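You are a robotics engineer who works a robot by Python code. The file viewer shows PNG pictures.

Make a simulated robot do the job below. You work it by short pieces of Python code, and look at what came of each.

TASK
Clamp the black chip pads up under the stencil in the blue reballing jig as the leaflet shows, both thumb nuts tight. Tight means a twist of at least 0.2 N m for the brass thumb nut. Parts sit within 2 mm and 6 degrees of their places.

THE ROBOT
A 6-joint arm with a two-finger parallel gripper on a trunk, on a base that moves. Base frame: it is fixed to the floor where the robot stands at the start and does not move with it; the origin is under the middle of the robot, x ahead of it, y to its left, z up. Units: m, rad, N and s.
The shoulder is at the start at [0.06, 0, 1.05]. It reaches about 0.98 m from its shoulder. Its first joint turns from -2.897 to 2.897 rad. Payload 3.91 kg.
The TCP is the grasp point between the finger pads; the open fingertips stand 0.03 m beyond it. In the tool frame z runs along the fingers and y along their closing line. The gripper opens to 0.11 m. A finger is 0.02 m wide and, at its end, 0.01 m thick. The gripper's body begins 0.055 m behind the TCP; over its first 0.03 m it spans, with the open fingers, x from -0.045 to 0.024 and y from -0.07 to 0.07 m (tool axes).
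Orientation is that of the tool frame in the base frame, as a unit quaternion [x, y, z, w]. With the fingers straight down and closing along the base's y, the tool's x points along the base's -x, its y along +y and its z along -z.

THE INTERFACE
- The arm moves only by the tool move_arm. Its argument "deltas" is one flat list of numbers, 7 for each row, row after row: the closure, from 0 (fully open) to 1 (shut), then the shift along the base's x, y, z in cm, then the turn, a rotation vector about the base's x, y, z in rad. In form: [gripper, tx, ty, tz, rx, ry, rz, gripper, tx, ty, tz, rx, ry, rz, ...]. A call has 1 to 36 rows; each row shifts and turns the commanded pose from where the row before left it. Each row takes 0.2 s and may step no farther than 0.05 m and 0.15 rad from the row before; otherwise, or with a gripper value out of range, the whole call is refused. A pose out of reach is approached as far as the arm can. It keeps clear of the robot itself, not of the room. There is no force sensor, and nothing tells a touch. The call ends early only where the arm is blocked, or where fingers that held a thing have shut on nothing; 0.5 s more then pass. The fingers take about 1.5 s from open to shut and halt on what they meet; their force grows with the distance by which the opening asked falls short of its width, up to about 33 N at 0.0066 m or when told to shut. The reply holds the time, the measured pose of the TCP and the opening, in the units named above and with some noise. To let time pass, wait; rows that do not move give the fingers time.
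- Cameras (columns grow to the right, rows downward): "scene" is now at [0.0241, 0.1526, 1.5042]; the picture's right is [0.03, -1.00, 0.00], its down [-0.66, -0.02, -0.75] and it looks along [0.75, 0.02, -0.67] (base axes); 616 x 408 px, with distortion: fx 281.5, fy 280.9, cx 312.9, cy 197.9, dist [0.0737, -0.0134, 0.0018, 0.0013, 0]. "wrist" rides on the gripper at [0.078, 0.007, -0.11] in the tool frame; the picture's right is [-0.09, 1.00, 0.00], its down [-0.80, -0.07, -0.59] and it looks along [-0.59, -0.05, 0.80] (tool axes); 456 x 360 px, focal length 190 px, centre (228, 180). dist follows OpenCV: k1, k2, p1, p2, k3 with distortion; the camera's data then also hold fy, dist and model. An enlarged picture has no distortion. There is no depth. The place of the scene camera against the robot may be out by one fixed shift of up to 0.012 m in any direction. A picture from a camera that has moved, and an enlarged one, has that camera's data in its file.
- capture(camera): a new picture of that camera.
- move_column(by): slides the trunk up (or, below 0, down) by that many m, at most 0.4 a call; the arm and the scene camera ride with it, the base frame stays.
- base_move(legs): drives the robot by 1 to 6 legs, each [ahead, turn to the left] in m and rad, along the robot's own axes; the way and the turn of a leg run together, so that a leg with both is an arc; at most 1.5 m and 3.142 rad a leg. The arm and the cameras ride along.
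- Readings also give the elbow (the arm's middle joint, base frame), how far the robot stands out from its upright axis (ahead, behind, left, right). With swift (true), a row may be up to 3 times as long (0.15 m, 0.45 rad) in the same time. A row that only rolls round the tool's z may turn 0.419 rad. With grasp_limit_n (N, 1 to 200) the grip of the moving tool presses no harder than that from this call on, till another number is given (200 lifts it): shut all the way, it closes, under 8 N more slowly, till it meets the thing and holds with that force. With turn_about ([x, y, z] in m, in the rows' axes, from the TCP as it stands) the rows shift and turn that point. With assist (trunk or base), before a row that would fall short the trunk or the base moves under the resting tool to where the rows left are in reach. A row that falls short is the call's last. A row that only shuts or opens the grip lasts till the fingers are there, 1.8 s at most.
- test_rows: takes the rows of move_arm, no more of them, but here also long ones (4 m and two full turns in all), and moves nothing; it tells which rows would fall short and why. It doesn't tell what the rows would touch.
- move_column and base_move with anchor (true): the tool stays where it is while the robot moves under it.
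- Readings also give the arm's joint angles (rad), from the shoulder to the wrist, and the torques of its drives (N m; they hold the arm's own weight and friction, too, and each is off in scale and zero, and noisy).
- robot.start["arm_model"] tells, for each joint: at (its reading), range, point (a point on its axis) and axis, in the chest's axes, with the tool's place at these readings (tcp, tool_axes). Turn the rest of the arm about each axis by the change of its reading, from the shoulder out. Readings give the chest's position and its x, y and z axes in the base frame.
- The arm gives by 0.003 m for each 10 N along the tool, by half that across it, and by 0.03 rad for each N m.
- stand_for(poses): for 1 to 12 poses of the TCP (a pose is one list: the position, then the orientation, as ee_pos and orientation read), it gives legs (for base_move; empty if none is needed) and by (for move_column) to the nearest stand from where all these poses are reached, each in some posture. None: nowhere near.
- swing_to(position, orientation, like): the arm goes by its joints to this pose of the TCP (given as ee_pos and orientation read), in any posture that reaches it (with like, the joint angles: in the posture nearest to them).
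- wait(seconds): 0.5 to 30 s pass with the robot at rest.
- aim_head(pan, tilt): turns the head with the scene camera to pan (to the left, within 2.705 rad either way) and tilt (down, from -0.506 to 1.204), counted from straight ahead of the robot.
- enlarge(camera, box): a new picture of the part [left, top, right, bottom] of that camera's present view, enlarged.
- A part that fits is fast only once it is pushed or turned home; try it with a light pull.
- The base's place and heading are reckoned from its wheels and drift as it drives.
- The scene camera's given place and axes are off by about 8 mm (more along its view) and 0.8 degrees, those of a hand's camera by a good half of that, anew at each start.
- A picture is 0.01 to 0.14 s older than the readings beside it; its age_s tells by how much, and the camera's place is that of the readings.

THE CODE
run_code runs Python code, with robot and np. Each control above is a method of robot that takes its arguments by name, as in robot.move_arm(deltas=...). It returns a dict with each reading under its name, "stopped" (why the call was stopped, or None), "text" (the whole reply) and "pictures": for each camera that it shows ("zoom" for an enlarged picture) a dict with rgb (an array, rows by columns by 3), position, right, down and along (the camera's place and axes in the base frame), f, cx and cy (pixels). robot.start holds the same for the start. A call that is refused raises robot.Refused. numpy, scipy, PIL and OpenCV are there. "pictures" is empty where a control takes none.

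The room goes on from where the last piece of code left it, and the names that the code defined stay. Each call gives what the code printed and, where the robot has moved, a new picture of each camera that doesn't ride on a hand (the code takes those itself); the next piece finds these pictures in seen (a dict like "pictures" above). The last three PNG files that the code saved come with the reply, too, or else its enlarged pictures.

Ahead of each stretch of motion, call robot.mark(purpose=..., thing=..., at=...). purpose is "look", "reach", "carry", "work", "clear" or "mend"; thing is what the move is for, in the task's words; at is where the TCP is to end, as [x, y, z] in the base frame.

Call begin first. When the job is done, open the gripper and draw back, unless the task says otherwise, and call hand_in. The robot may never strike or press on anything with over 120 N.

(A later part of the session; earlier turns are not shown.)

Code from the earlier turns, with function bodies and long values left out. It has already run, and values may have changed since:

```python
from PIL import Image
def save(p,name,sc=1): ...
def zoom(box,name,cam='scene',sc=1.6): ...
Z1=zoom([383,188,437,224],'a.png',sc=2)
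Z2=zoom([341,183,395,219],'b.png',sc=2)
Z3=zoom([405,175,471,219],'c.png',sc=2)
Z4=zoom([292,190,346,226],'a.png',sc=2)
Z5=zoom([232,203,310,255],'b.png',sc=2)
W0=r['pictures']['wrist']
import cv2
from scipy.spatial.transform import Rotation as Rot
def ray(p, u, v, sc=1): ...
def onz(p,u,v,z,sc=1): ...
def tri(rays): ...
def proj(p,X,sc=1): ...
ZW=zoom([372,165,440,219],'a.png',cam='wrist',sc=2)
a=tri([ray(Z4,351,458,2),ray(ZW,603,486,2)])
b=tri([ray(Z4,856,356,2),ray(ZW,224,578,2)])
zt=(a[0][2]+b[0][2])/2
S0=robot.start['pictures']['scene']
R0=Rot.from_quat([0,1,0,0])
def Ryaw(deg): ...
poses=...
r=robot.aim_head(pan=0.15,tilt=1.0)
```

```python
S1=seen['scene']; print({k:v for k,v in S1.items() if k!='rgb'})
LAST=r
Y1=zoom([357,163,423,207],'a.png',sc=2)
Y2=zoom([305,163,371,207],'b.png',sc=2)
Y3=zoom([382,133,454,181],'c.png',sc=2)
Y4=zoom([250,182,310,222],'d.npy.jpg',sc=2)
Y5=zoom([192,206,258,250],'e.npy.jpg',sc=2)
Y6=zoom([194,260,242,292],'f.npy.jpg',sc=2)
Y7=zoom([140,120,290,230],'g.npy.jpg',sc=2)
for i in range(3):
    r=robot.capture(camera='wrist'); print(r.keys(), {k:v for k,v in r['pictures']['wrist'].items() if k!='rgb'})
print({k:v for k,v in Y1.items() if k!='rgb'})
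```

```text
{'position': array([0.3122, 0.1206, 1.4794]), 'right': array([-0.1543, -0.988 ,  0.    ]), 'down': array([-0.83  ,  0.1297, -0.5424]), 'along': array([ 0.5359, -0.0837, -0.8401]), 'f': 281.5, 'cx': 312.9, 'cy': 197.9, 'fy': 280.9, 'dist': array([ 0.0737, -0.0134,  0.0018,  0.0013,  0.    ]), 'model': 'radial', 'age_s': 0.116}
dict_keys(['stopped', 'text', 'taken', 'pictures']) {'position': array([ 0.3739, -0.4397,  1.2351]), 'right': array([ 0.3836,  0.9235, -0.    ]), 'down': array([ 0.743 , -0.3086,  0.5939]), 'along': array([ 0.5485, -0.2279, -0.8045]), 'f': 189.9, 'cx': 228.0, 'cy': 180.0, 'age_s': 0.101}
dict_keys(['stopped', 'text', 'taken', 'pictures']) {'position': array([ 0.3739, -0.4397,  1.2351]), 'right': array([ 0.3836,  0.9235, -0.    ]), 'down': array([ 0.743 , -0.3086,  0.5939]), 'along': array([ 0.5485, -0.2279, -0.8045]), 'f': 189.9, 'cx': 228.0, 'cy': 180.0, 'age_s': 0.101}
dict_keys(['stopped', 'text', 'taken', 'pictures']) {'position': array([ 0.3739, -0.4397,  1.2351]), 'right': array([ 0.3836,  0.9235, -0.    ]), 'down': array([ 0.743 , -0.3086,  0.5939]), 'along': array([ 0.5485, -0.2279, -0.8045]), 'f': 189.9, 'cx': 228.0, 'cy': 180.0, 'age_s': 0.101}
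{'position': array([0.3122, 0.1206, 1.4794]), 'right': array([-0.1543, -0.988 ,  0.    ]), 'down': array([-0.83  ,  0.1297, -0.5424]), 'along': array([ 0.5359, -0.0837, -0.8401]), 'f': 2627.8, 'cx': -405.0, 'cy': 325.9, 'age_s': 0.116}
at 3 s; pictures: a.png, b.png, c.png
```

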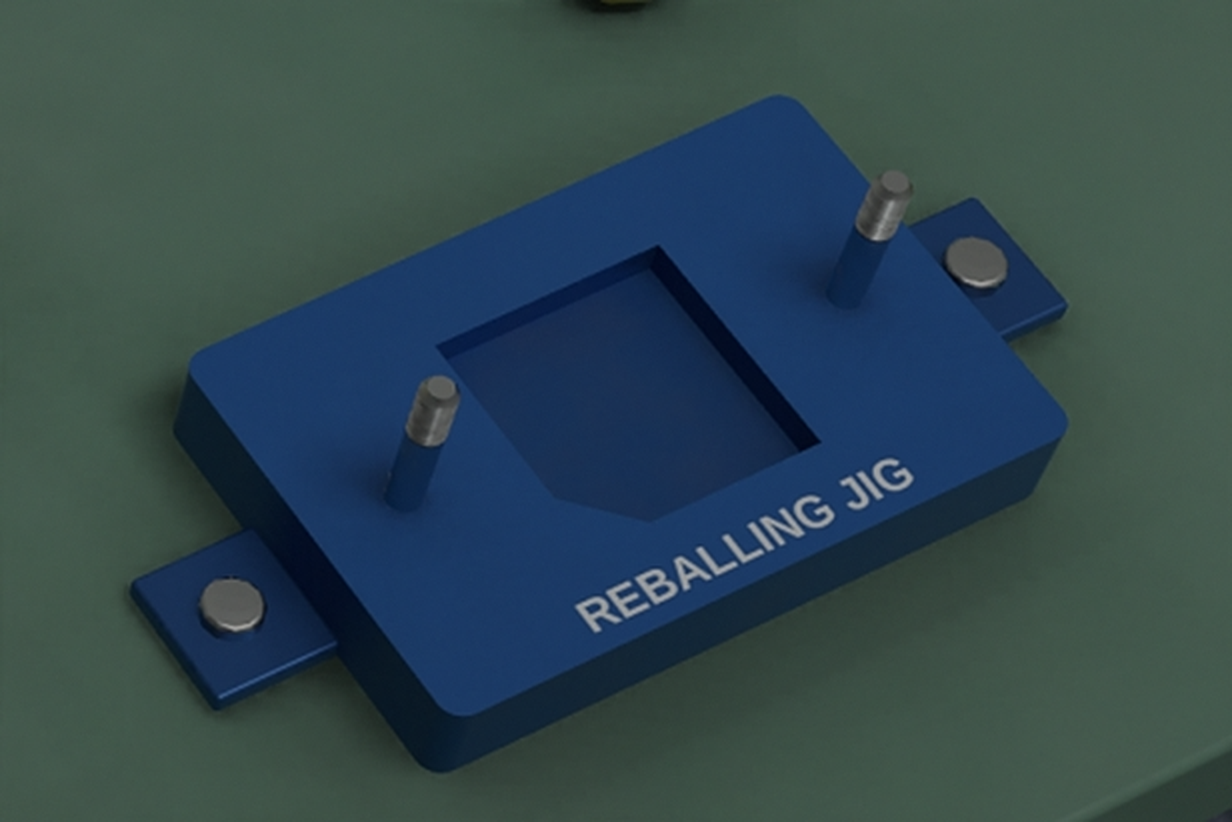

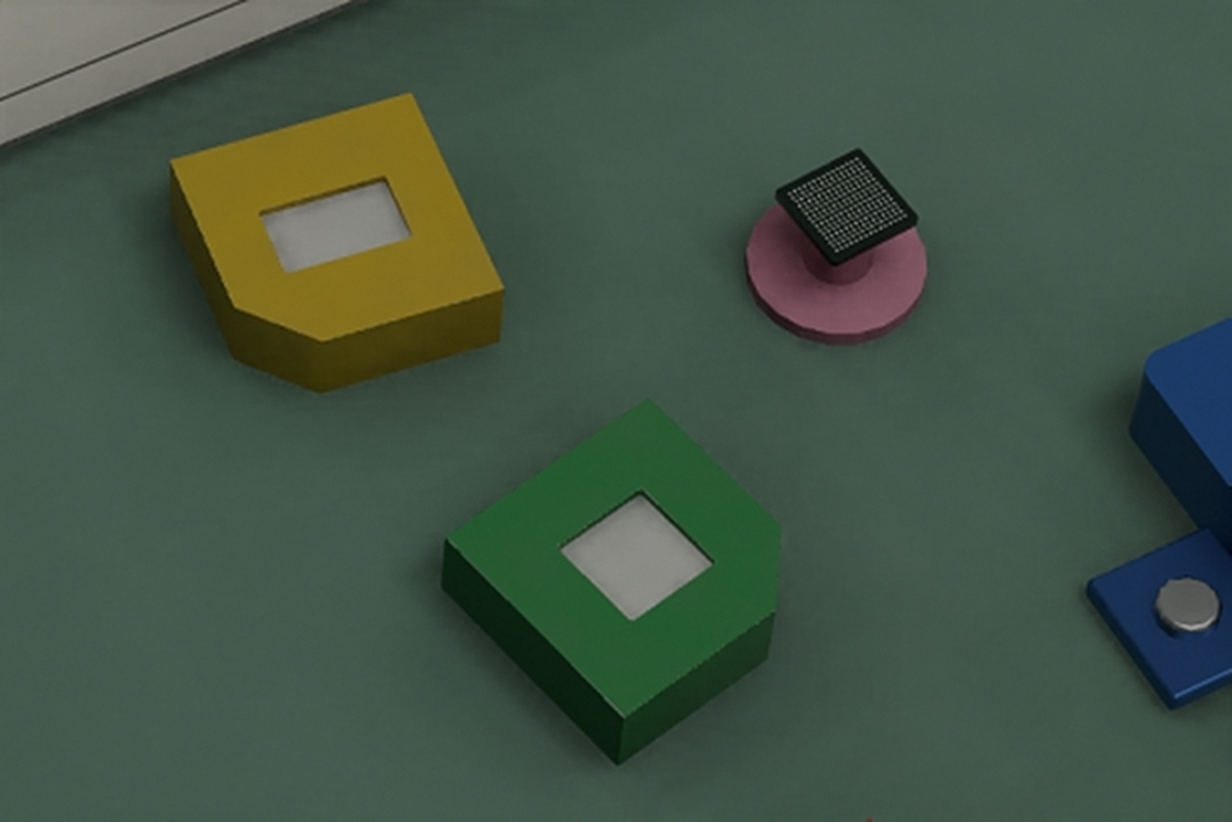

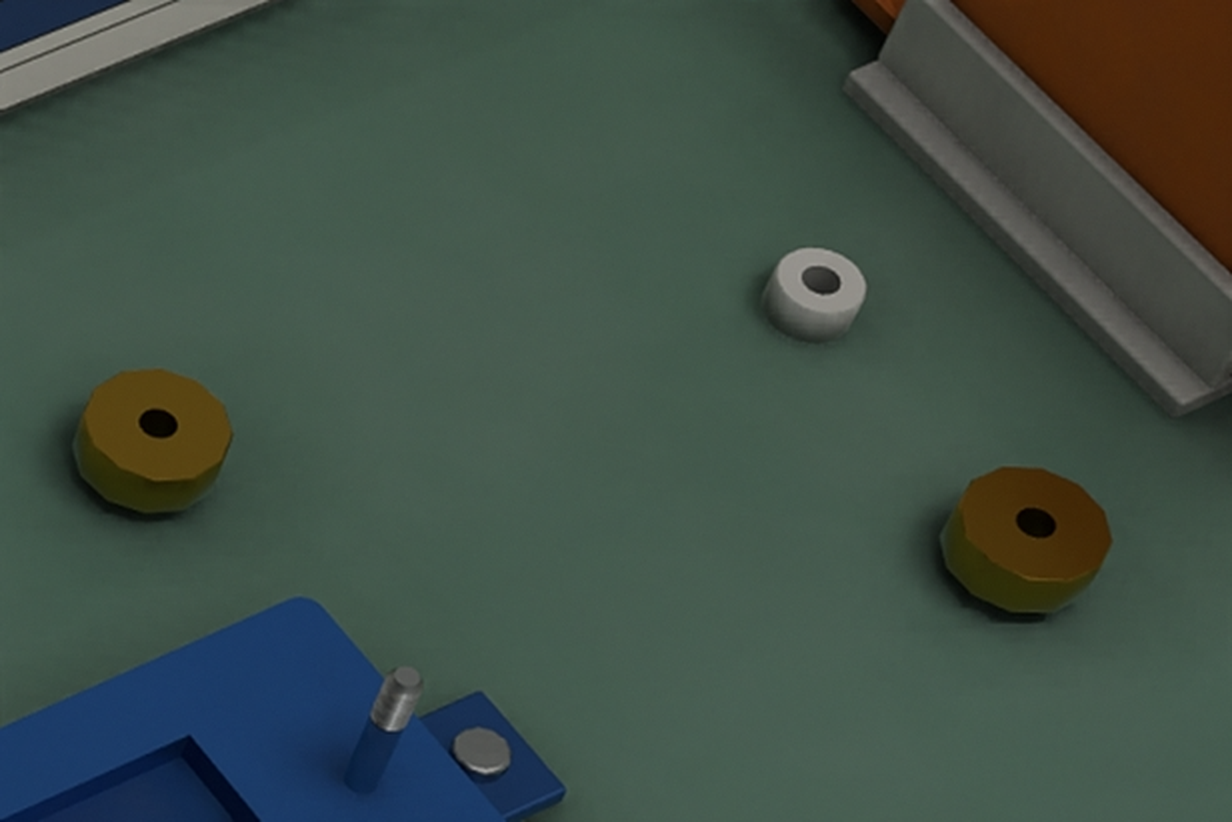

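```python
pairs=dict(pinLt=((Z1,417,329),(Y1,438,387)),pinRt=((Z1,903,219),(Y1,893,181)),pFR=((Z1,669,295),(Y1,659,245)),pNR=((Z1,819,477),(Y1,822,441)),
 g1=((Z2,396,507),(Y2,445,539)),g2=((Z2,612,420),(Y2,649,398)),g3=((Z2,553,672),(Y2,623,717)),y1=((Z2,164,174),(Y2,170,160)),y2=((Z2,410,148),(Y2,412,93)),
 n1=((Z3,151,260),(Y3,158,423)),n2=((Z3,965,426),(Y3,1036,522)),s1=((Z3,783,231),(Y3,821,280)))
for n,(a,b) in pairs.items():
    x,e=tri([ray(*a,2),ray(*b,2)]); print(n,x,np.round(e[0],4))
r=robot.wait(seconds=0.5); print(r['ee_pos'],r['orientation'],r['joint angles'],r['chest position'])
r=robot.capture(camera='wrist'); W1=r['pictures']['wrist'];print({k:v for k,v in W1.items() if k!='rgb'})
r=robot.capture(camera='scene'); print({k:v for k,v in r['pictures']['scene'].items() if k!='rgb'})
save(W1,'a.png',2)
```

```text
pinLt [ 0.7117 -0.1178  0.8789] 0.0015
pinRt [ 0.736  -0.1925  0.8802] 0.0012
pFR [ 0.7495 -0.1684  0.8524] 0.0014
pNR [ 0.7126 -0.182   0.8504] 0.0014
g1 [0.7279 0.0146 0.8475] 0.0023
g2 [ 0.7474 -0.0198  0.8482] 0.0023
g3 [ 0.6945 -0.0052  0.8464] 0.0022
y1 [0.8016 0.044  0.8496] 0.0028
y2 [0.8074 0.0051 0.8511] 0.0025
n1 [ 0.8145 -0.1833  0.8522] 0.0016
n2 [ 0.7724 -0.3241  0.8501] 0.001
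s1 [ 0.8315 -0.31    0.8481] 0.001
[0.4476, -0.4708, 1.1267] [0.151, 0.988, 0.001, 0.0] [0.963, 0.117, 0.0, 1.861, 0.0, 1.164, -0.963] [0.2608, -0.033, 1.0498]
{'position': array([ 0.374 , -0.4397,  1.2351]), 'right': array([ 0.3835,  0.9235, -0.    ]), 'down': array([ 0.743 , -0.3086,  0.5939]), 'along': array([ 0.5485, -0.2279, -0.8045]), 'f': 189.9, 'cx': 228.0, 'cy': 180.0, 'age_s': 0.109}
{'position': array([0.3123, 0.1206, 1.4794]), 'right': array([-0.1543, -0.988 ,  0.    ]), 'down': array([-0.8301,  0.1296, -0.5423]), 'along': array([ 0.5358, -0.0837, -0.8402]), 'f': 281.5, 'cx': 312.9, 'cy': 197.9, 'fy': 280.9, 'dist': array([ 0.0737, -0.0134,  0.0018,  0.0013,  0.    ]), 'model': 'radial', 'age_s': 0.124}
at 4 s; pictures: scene, a.png
```

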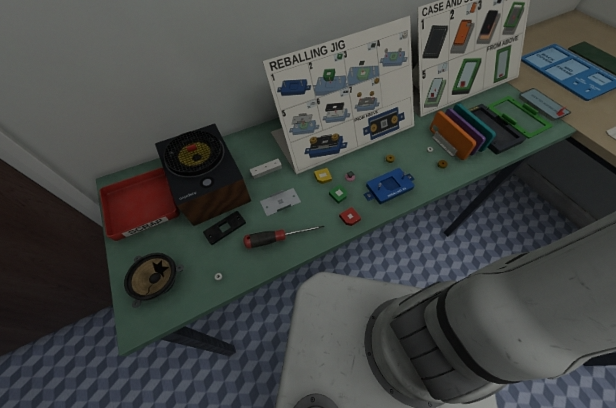

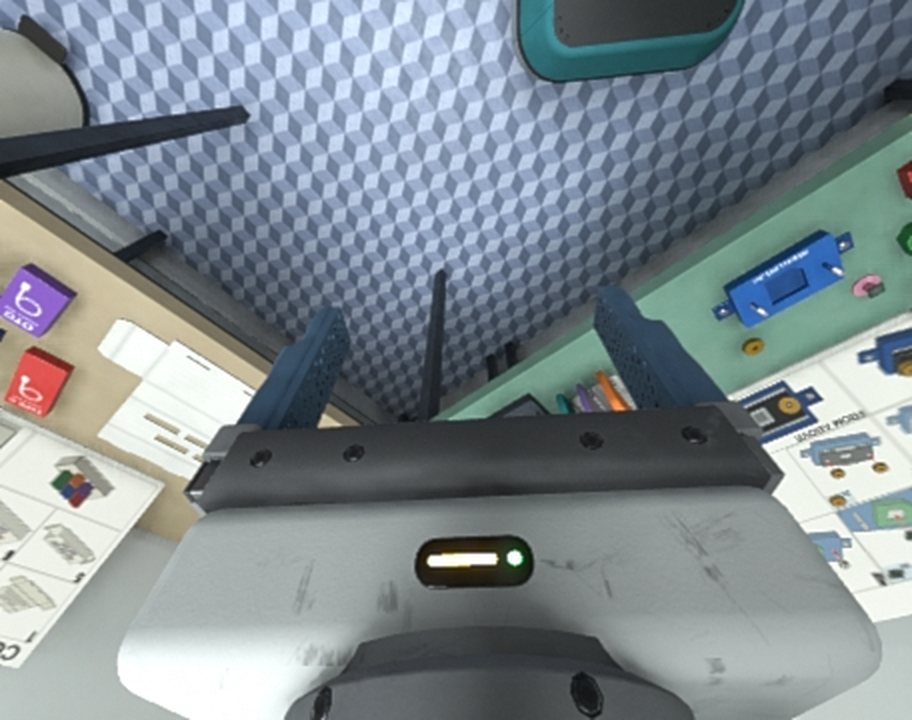

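```python
A1=zoom([350,105,450,184],'a.png',cam='wrist',sc=2.5)
AF1=zoom([120,145,196,205],'b.png',cam='wrist',sc=2.5)
AF2=zoom([285,135,361,195],'c.png',cam='wrist',sc=2.5)
print({k:v for k,v in AF1.items() if k!='rgb'})
```

```text
{'position': array([ 0.374 , -0.4397,  1.2351]), 'right': array([ 0.3835,  0.9235, -0.    ]), 'down': array([ 0.743 , -0.3086,  0.5939]), 'along': array([ 0.5485, -0.2279, -0.8045]), 'f': 1139.3, 'cx': 648.0, 'cy': 210.0, 'age_s': 0.109}
at 4 s; pictures: a.png, b.png, c.png
```

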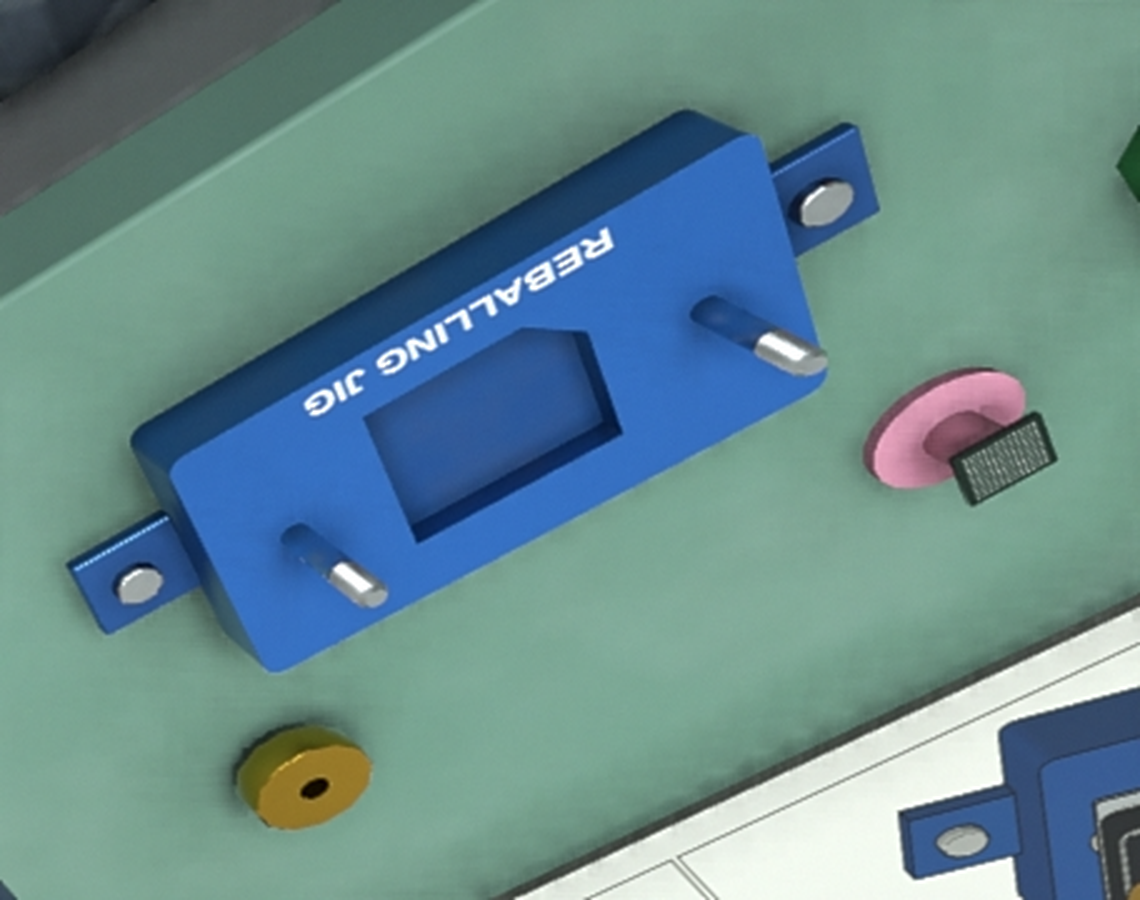

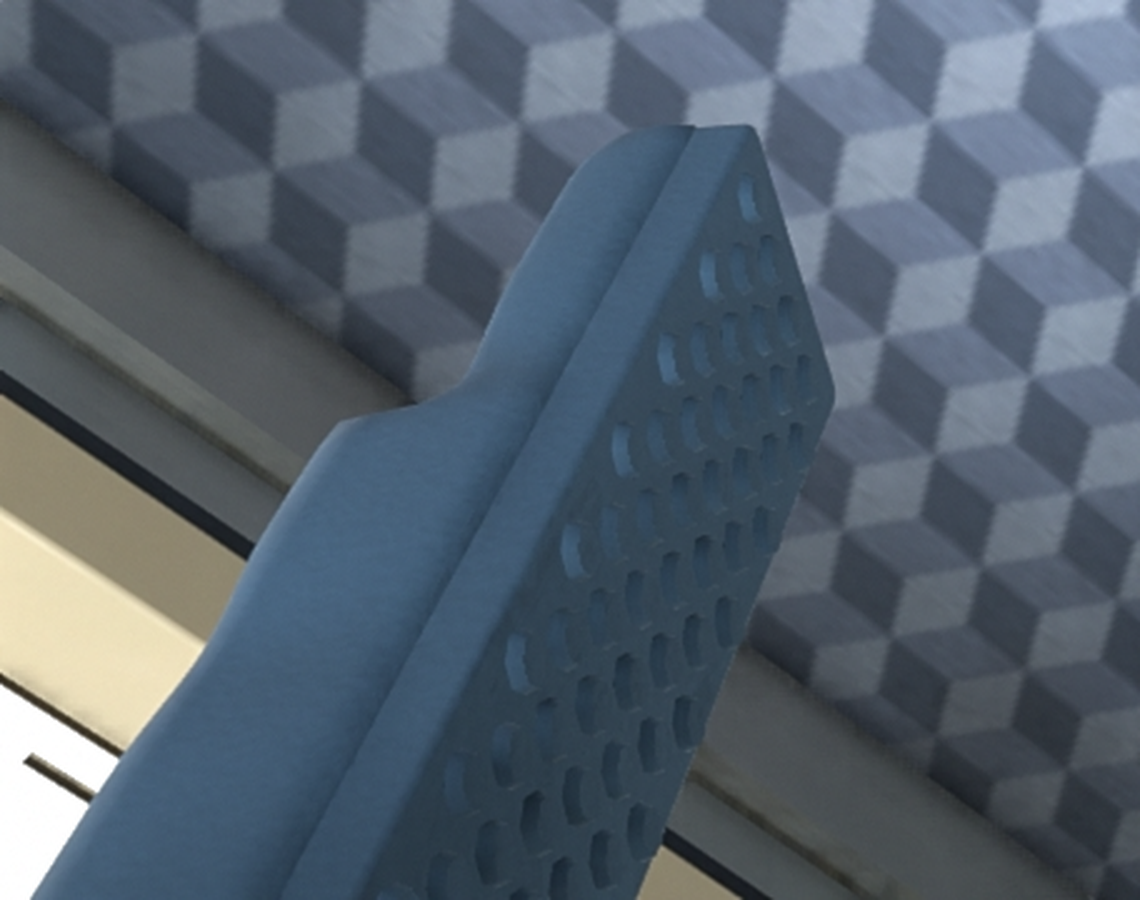

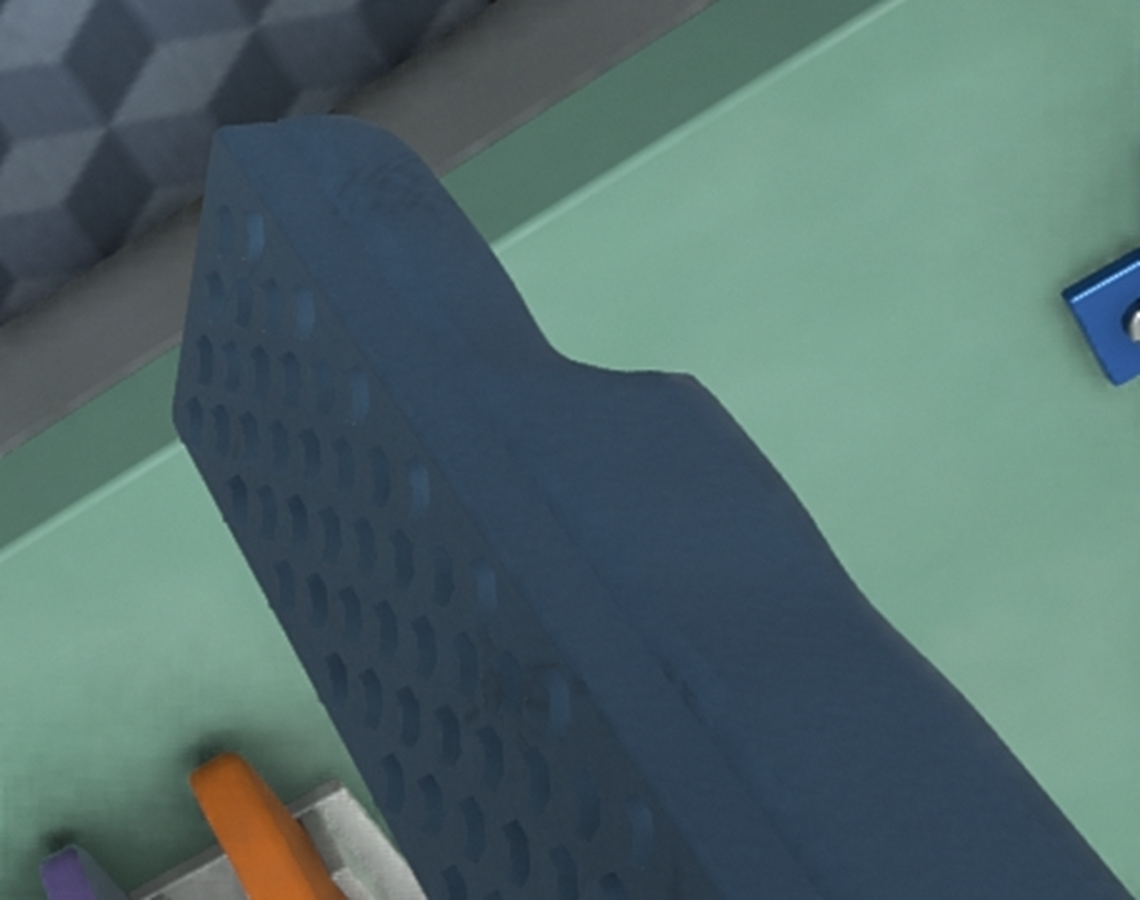

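```python
import time
t=time.time(); zoom([120,145,196,205],'x.jpg',cam='wrist'); print('zoom time',time.time()-t)
a5=np.radians(5.0); tl=np.arcsin(0.5939)
M_right=np.array([-np.sin(a5),np.cos(a5),0]); ex=np.array([np.cos(a5),np.sin(a5),0])
M_down=-ex*np.cos(tl)+np.array([0,0,-np.sin(tl)]); M_along=-ex*np.sin(tl)+np.array([0,0,np.cos(tl)])
MR=np.stack([M_right,M_down,M_along],1); Mp=np.array([0.078,0.0068,-0.11])
def camR(p):
    R=np.stack([p['right'],p['down'],p['along']],1); U,_,Vt=np.linalg.svd(R); return U@Vt
def toolpose(p):
    R=camR(p)@MR.T; return np.array(p['position'])-R@Mp,R
def intool(p):
    q=dict(p); q.update(position=Mp,right=M_right,down=M_down,along=M_along); return q
for p,u,v in [(AF1,753,124),(AF1,836,395),(AF2,215,127),(AF2,171,415)]:
    print(onz(intool(p),u,v,0.03,2.5))
def ypr(R):
    # yaw (deg) and tilt vector (deg) of tool
    D=R@R0.as_matrix().T
    return np.degrees(np.arctan2(D[1,0]-D[0,1],D[0,0]+D[1,1])), np.degrees(R[:2,2])
print(toolpose(W1)[0],ypr(toolpose(W1)[1]))
for n,a,b in [('pinLt',(Y1,438,387,2),(A1,815,364,2.5)),('pinRt',(Y1,893,181,2),(A1,376,598,2.5)),('pFR',(Y1,659,245,2),(A1,414,543,2.5)),('n1',(Y3,158,423,2),(A1,314,788,2.5))]:
    print(n,tri([ray(*a),ray(*b)]))
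```

```text
zoom time 0.2709805965423584
[ 0.0067 -0.0476  0.03  ]
[-0.0114 -0.0475  0.03  ]
[0.0064 0.058  0.03  ]
[-0.0116  0.0579  0.03  ]
[ 0.4463 -0.4697  1.1251] (np.float64(-17.554709510602454), array([ 0.0012, -0.0025]))
pinLt (array([ 0.7034, -0.1209,  0.8607]), [np.float64(0.017262008047490108), np.float64(0.01726200804749025)])
pinRt (array([ 0.727 , -0.1953,  0.8626]), [np.float64(0.017929774206107734), np.float64(0.017929774206107814)])
pFR (array([ 0.7399, -0.1709,  0.8351]), [np.float64(0.018176942111543765), np.float64(0.018176942111544032)])
n1 (array([ 0.806 , -0.1856,  0.8327]), [np.float64(0.01937928976788487), np.float64(0.019379289767885187)])
at 4 s; pictures: 043_zoom.png
```

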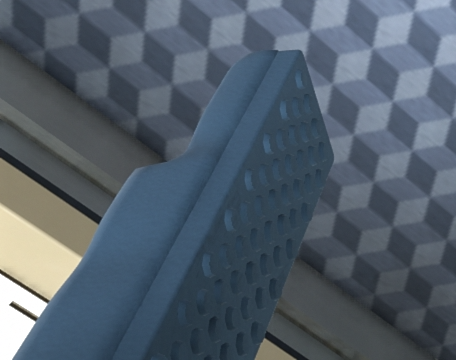

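```python
GRIP=0.0
def gval(gap): return float(np.clip(1-gap/0.11,0,1))
def cur():
    p=robot.capture(camera='wrist')['pictures']['wrist']; return toolpose(p)
def mkrows(wps,g0,vmax=0.035,wmax=0.13,nmin=2,ease=True,smooth=0.0):
    # wps: list of (cumulative shift m, cumulative rotvec, grip), relative to the present pose
    P=[np.zeros(3)]+[np.array(w[0],float) for w in wps]; A=[np.zeros(3)]+[np.array(w[1],float) for w in wps]; G=[g0]+[w[2] for w in wps]
    L=[0]
    for i in range(1,len(P)): L.append(L[-1]+max(np.linalg.norm(P[i]-P[i-1])/vmax,np.linalg.norm(A[i]-A[i-1])/wmax,1e-6))
    X=np.column_stack([np.array(P),np.array(A),G]); ss=np.linspace(0,L[-1],801)
    Xs=np.stack([np.interp(ss,L,X[:,k]) for k in range(7)],1)
    if smooth>0:
        w=max(1,min(399,int(smooth/L[-1]*800))); pad=np.vstack([2*Xs[0]-Xs[w:0:-1],Xs,2*Xs[-1]-Xs[-2:-w-2:-1]])
        Xs=np.stack([np.convolve(pad[:,k],np.ones(2*w+1)/(2*w+1),'valid') for k in range(7)],1)
    n=max(nmin,int(np.ceil(L[-1]))+(2 if ease and L[-1]>1 else 0))
    v=np.ones(n)
    if ease and n>=3:
        for i in range(n): v[i]=min(1,(i+1)/3,(n-i)/3)
        while v.sum()/v.max()<L[-1]: v=np.insert(v,len(v)//2,v.max())
    s=np.concatenate([[0],np.cumsum(v)/v.sum()*L[-1]])
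    Y=np.stack([np.interp(s,ss,Xs[:,k]) for k in range(7)],1)
    rows=[]
    for i in range(1,len(s)):
        dr=(Rot.from_rotvec(Y[i,3:6])*Rot.from_rotvec(Y[i-1,3:6]).inv()).as_rotvec()
        rows.append([float(np.clip(Y[i,6],0,1))]+list((Y[i,:3]-Y[i-1,:3])*100)+list(dr))
    return rows
LOG=[]
CMDp=np.zeros(3); CMDr=Rot.identity()
def send(rows,**kw):
    global GRIP,LAST,CMDp,CMDr
    r=robot.move_arm(deltas=[float(x) for row in rows for x in row],**kw); GRIP=rows[-1][0]; LAST=r
    for row in rows: CMDp=CMDp+np.array(row[1:4])/100; CMDr=Rot.from_rotvec(row[4:7])*CMDr
    p,R=cur(); LOG.append(dict(r={k:v for k,v in r.items() if k!='pictures'},p=p,R=R,cp=CMDp.copy(),cr=CMDr))
    y,t=ypr(R); y2,t2=ypr(Rot.from_quat(r['orientation']).as_matrix())
    print('t',r['time_s'],'stop',r['stopped'],'gap',r['finger_gap'],'\n camTCP',p,'yaw %.2f'%y,t,'\n ee',np.array(r['ee_pos']),'yaw %.2f'%y2,t2,'\n cmd',P00+CMDp,'yaw %.2f'%ypr(CMDr.as_matrix()@R00)[0],ypr(CMDr.as_matrix()@R00)[1],'\n q',r['joint angles'],'\n tq',r['joint torques'],'trunk',r['trunk travel left (down, up)'])
    return r
P00,R00=cur()
def go(wps,test=False,rowkw={},**kw):
    # wps: list of (pos, yaw deg, grip) absolute; the yaw is unwrapped from the present one
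    p,R=cur(); y0,_=ypr(R); rel=[]
    for pos,yaw,g in wps:
        rv=(Ryaw(yaw)*Rot.from_matrix(R).inv()).as_rotvec()
        rel.append((np.array(pos)-p,rv,GRIP if g is None else g))
    rows=mkrows(rel,GRIP,**rowkw)
    if test: print(len(rows),robot.test_rows(deltas=[float(x) for row in rows for x in row])['text']); return
    return send(rows,**kw)
VIEWS={}
def view(name,tiles=True):
    w=robot.capture(camera='wrist')['pictures']['wrist']; V=dict(w); V['full']=w['rgb']; V['read']={k:v for k,v in LAST.items() if k!='pictures'}; V['cam']='wrist'
    big=np.zeros((240*6,456*6,3),np.float32); ref=cv2.resize(w['rgb'],None,fx=6,fy=6,interpolation=cv2.INTER_CUBIC).astype(np.float32)
    for j in range(4):
        for i in range(6):
            z=robot.enlarge(camera='wrist',box=[76*i,60*j,76*i+76,60*j+60])['pictures']['zoom']
            assert abs(z['cx']-(228-76*i)*6)<0.2 and abs(z['cy']-(180-60*j)*6)<0.2,(z['cx'],z['cy'],i,j)
            a=z['rgb'].astype(np.float32); b=ref[360*j:360*j+360,456*i:456*i+456]
            big[360*j:360*j+360,456*i:456*i+456]=a*(b.mean((0,1))/a.mean((0,1)))
    for k in ('position','right','down','along'): V[k]=z[k]
    V.update(rgb=np.clip(big,0,255).astype(np.uint8),f=z['f'],cx=228*6.,cy=180*6.)
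    VIEWS[name]=V; return V
robot.mark(purpose='reach',thing='green chip nest',at=[0.72,-0.012,0.86])
go([([0.68,-0.16,1.0],12,0.15)])
V=view('v1'); Image.fromarray(V['rgb']).resize((1368,720),Image.LANCZOS).save('a.png')
```

```text
t 7.2 stop None gap 0.0949 
 camTCP [ 0.6803 -0.1599  1.    ] yaw 12.03 [0.184  0.0502] 
 ee [ 0.6808 -0.1613  1.0008] yaw 11.93 [0.2278 0.0238] 
 cmd [ 0.68 -0.16  1.  ] yaw 12.00 [-0. -0.] 
 q [-0.012, 0.138, 0.0, 2.22, 0.002, 0.782, -0.504] 
 tq [0.9, -13.36, -0.34, -7.37, 0.02, -0.12, -0.11] trunk [-0.475, 0.135]
at 7 s; pictures: scene, a.png
```

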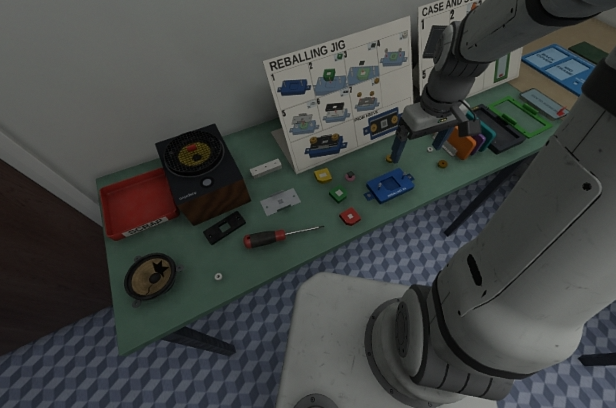

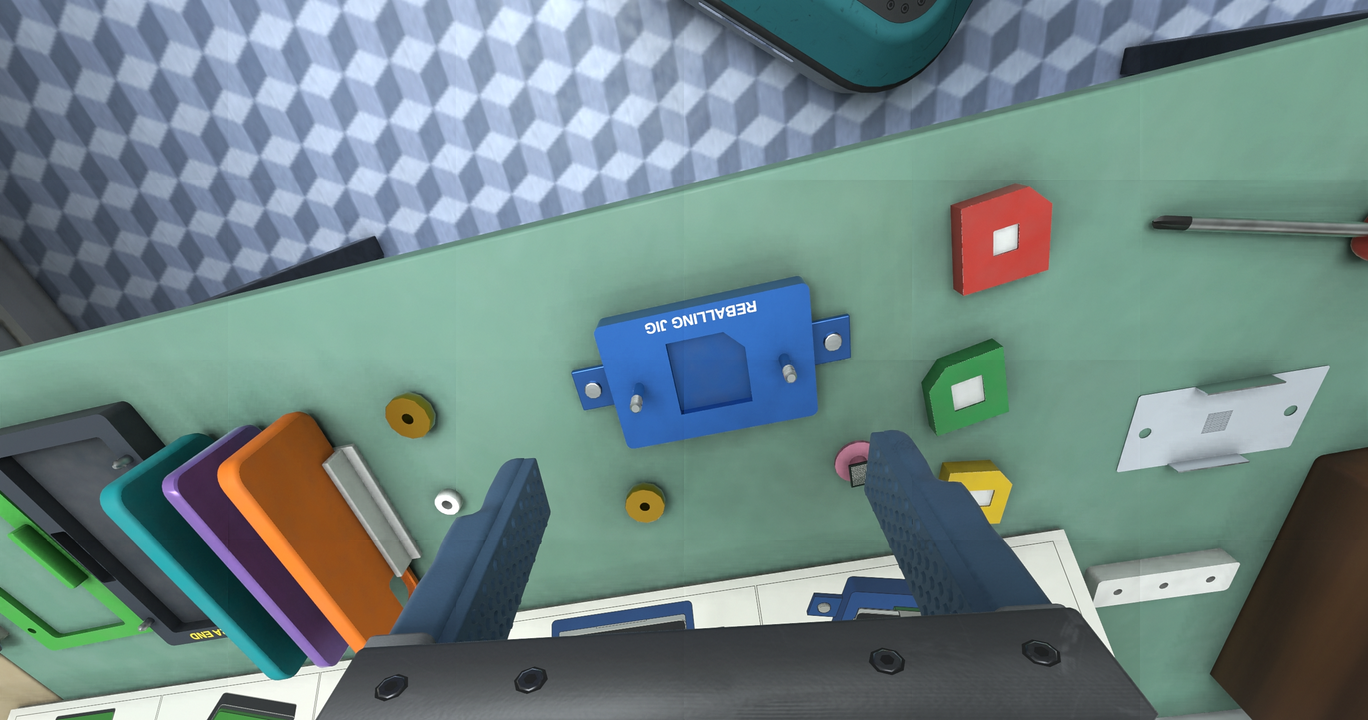

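```python
from scipy.optimize import least_squares
def fix(p,c):
    # c: 3 shift (camera axes), 3 rotvec (camera axes)
    R=camR(p); q=dict(p); q['position']=np.array(p['position'])+R@c[:3]; R2=R@Rot.from_rotvec(c[3:6]).as_matrix()
    q['right'],q['down'],q['along']=R2.T; return q
v1=VIEWS['v1']
OBS=[]
def add(p,cam,sc,**pts):
    for n,(u,v) in pts.items(): OBS.append((p,cam,n,u/sc,v/sc))
add(v1,'w',0.5,pinLt=(790,377),pinRt=(636,407),pFR=(682,414),pNR=(666,345),pFL=(752,401),n1=(644.5,506.5),n2=(407.5,418.5),s1=(447,504),g1=(1008,411),g2=(937,435),g3=(1002,346),scL=(833,342),scR=(593,390))
add(A1,'w',2.5,pinLt=(815,364),pinRt=(376,598),pFR=(414,543),pNR=(363,417),pFL=(622,433),n1=(314,788),scL=(827,203),scR=(140,584))
add(Y1,'s',2,pinLt=(438,387),pinRt=(893,181),pFR=(659,245),pNR=(822,441),pFL=(436,346),scL=(231,604),scR=(976,262))
add(Y2,'s',2,g1=(445,539),g2=(649,398),g3=(623,717))
add(Y3,'s',2,n1=(158,423),n2=(1036,522),s1=(821,280))
FO=[(AF1,753,124,1,-1),(AF1,836,395,-1,-1),(AF2,215,127,1,1),(AF2,171,415,-1,1)]
names=sorted({o[2] for o in OBS})
X0=np.array([tri([ray(o[0],o[3],o[4]) for o in OBS if o[2]==n])[0] for n in names])
def res(x):
    cw,cs,fw=x[:6],x[6:12],x[12];X=x[13:].reshape(-1,3);out=[]
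    for p,cam,n,u,v in OBS:
        out+=list((proj(fix(p,cw if cam=='w' else cs),X[names.index(n)])[0]-[u,v])/p['f']*1000)
    for p,u,v,sx,sy in FO:
        out+=list((proj(fix(intool(p),cw),[sx*fw,sy*0.055,0.03])[0]-np.array([u,v])/2.5)/2)
    out+=list(cw[:3]/0.005)+list(cw[3:]/0.01)+list(cs[:3]/0.015)+list(cs[3:]/0.015)
    return np.array(out)
s=least_squares(res,np.concatenate([np.zeros(12),[0.0095],X0.ravel()]),x_scale=1e-3)
print(s.x[:6],s.x[6:12],s.x[12],np.sqrt(np.mean(s.fun**2)))
PT=dict(zip(names,s.x[13:].reshape(-1,3)));CW=s.x[:6].copy();CS=s.x[6:12].copy()
for n in names: print(n,PT[n])
print(np.linalg.norm(PT['pinLt']-PT['pinRt']),np.linalg.norm(PT['pFR']-PT['pFL']),np.linalg.norm(PT['g1']-PT['g2']))
print(np.round(s.fun,1))
print('cam in tool',fix(intool(v1),CW)['position'])
G1=zoom([375,80,495,170],'a.png',sc=2)
```

```text
[-0.0046 -0.0009 -0.008  -0.0005 -0.0048 -0.0027] [-0.0012  0.025   0.0082 -0.0174 -0.0111 -0.0017] 0.009413982810657308 0.43731528308902035
g1 [0.7094 0.0244 0.8086]
g2 [ 0.7287 -0.0104  0.8092]
g3 [0.6746 0.0042 0.8087]
n1 [ 0.8019 -0.1771  0.8065]
n2 [ 0.7603 -0.3217  0.8022]
pFL [ 0.7209 -0.1226  0.8101]
pFR [ 0.7342 -0.161   0.8091]
pNR [ 0.6956 -0.1741  0.8102]
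pinLt [ 0.6947 -0.1109  0.8388]
pinRt [ 0.7206 -0.1863  0.8379]
s1 [ 0.8224 -0.3079  0.7976]
scL [ 0.6857 -0.0837  0.8013]
scR [ 0.7296 -0.213   0.8004]
0.07977001705531096 0.04070917844151675 0.03978324590456999
[ 0.6  0.4 -0.4  0.7 -0.7 -0.  -0.2 -0.4 -0.  -0.3  0.2 -0.4  0.1  0.1 -0.  -0.  -0.  -0.1  0.   0.1  0.   0.1  0.1  0.1  0.4 -0.2 -0.4 -0.3  0.2
 -1.1  0.4 -0.1  0.1  0.3  0.   0.3 -0.   0.5 -0.  -0.  -0.2  0.4  1.   0.   0.1  0.2 -0.8  0.2 -0.8 -0.5 -0.3 -0.3  0.1  0.   0.3 -0.1 -0.1 -0.2
  0.1  0.3  0.2  0.3 -0.1 -0.1  0.3  0.2 -0.  -0.   0.1  0.2 -0.2 -0.1 -0.1 -0.2  0.2  0.1 -0.9 -0.2 -1.6 -0.  -0.5 -0.3 -0.1  1.7  0.5 -1.2 -0.7
 -0.1]
cam in tool [ 0.0839  0.0027 -0.1159]
at 7 s; pictures: a.png
```

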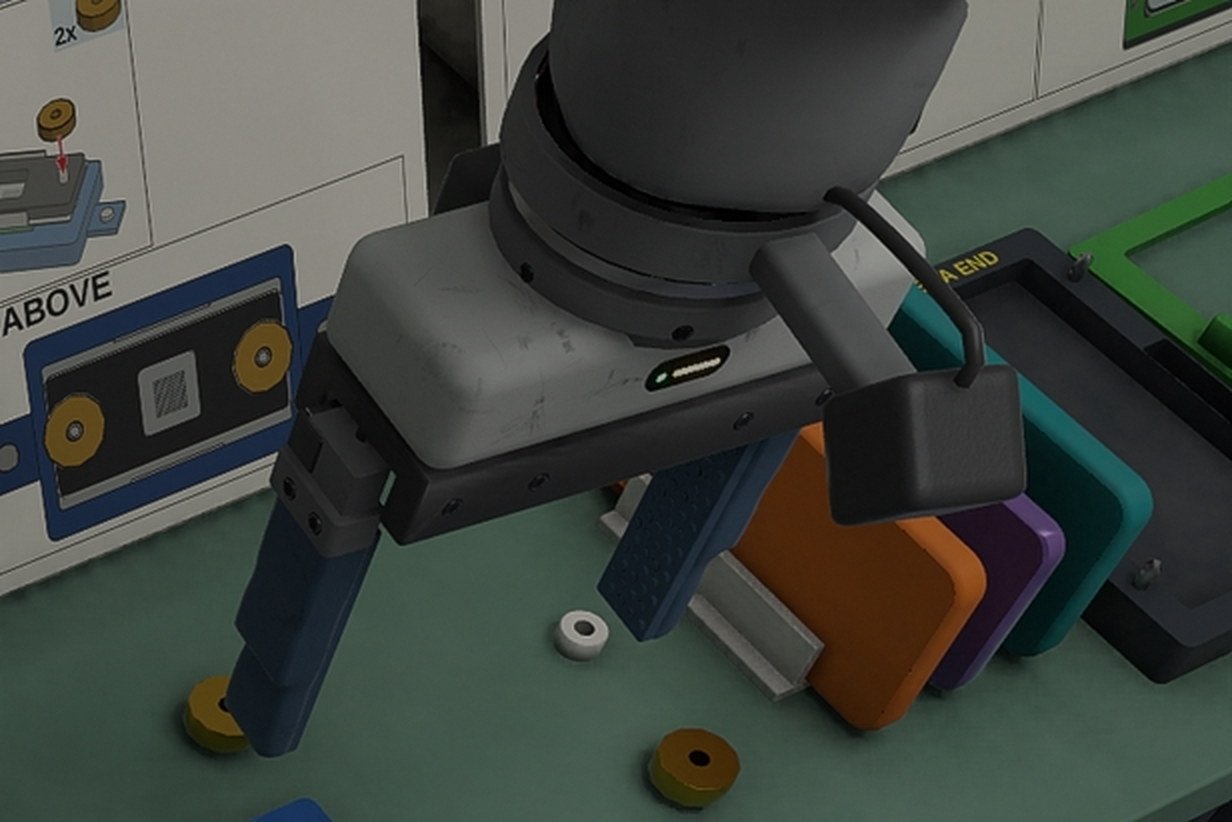

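```python
G1tool=(cur(),LAST['finger_gap'])
G1z=zoom([380,130,452,178],'x.jpg',sc=2)
robot.mark(purpose='reach',thing='green chip nest',at=[0.702,-0.003,0.832])
go([([0.702,-0.003,0.895],29.5,gval(0.062))])
V=view('v2'); Image.fromarray(V['rgb']).resize((1368,720),Image.LANCZOS).save('a.png')
```

```text
t 9.5 stop None gap 0.0611 
 camTCP [ 0.7006 -0.0033  0.8964] yaw 29.46 [-0.1405  0.011 ] 
 ee [ 0.7021 -0.003   0.898 ] yaw 29.55 [-0.1924 -0.1692] 
 cmd [ 0.7017 -0.0031  0.895 ] yaw 29.47 [-0.1605 -0.1032] 
 q [-0.429, 0.372, 0.0, 2.276, -0.003, 0.499, -0.389] 
 tq [1.01, -17.52, -0.39, -5.2, 0.02, -0.04, -0.13] trunk [-0.475, 0.135]
at 10 s; pictures: scene, a.png
```

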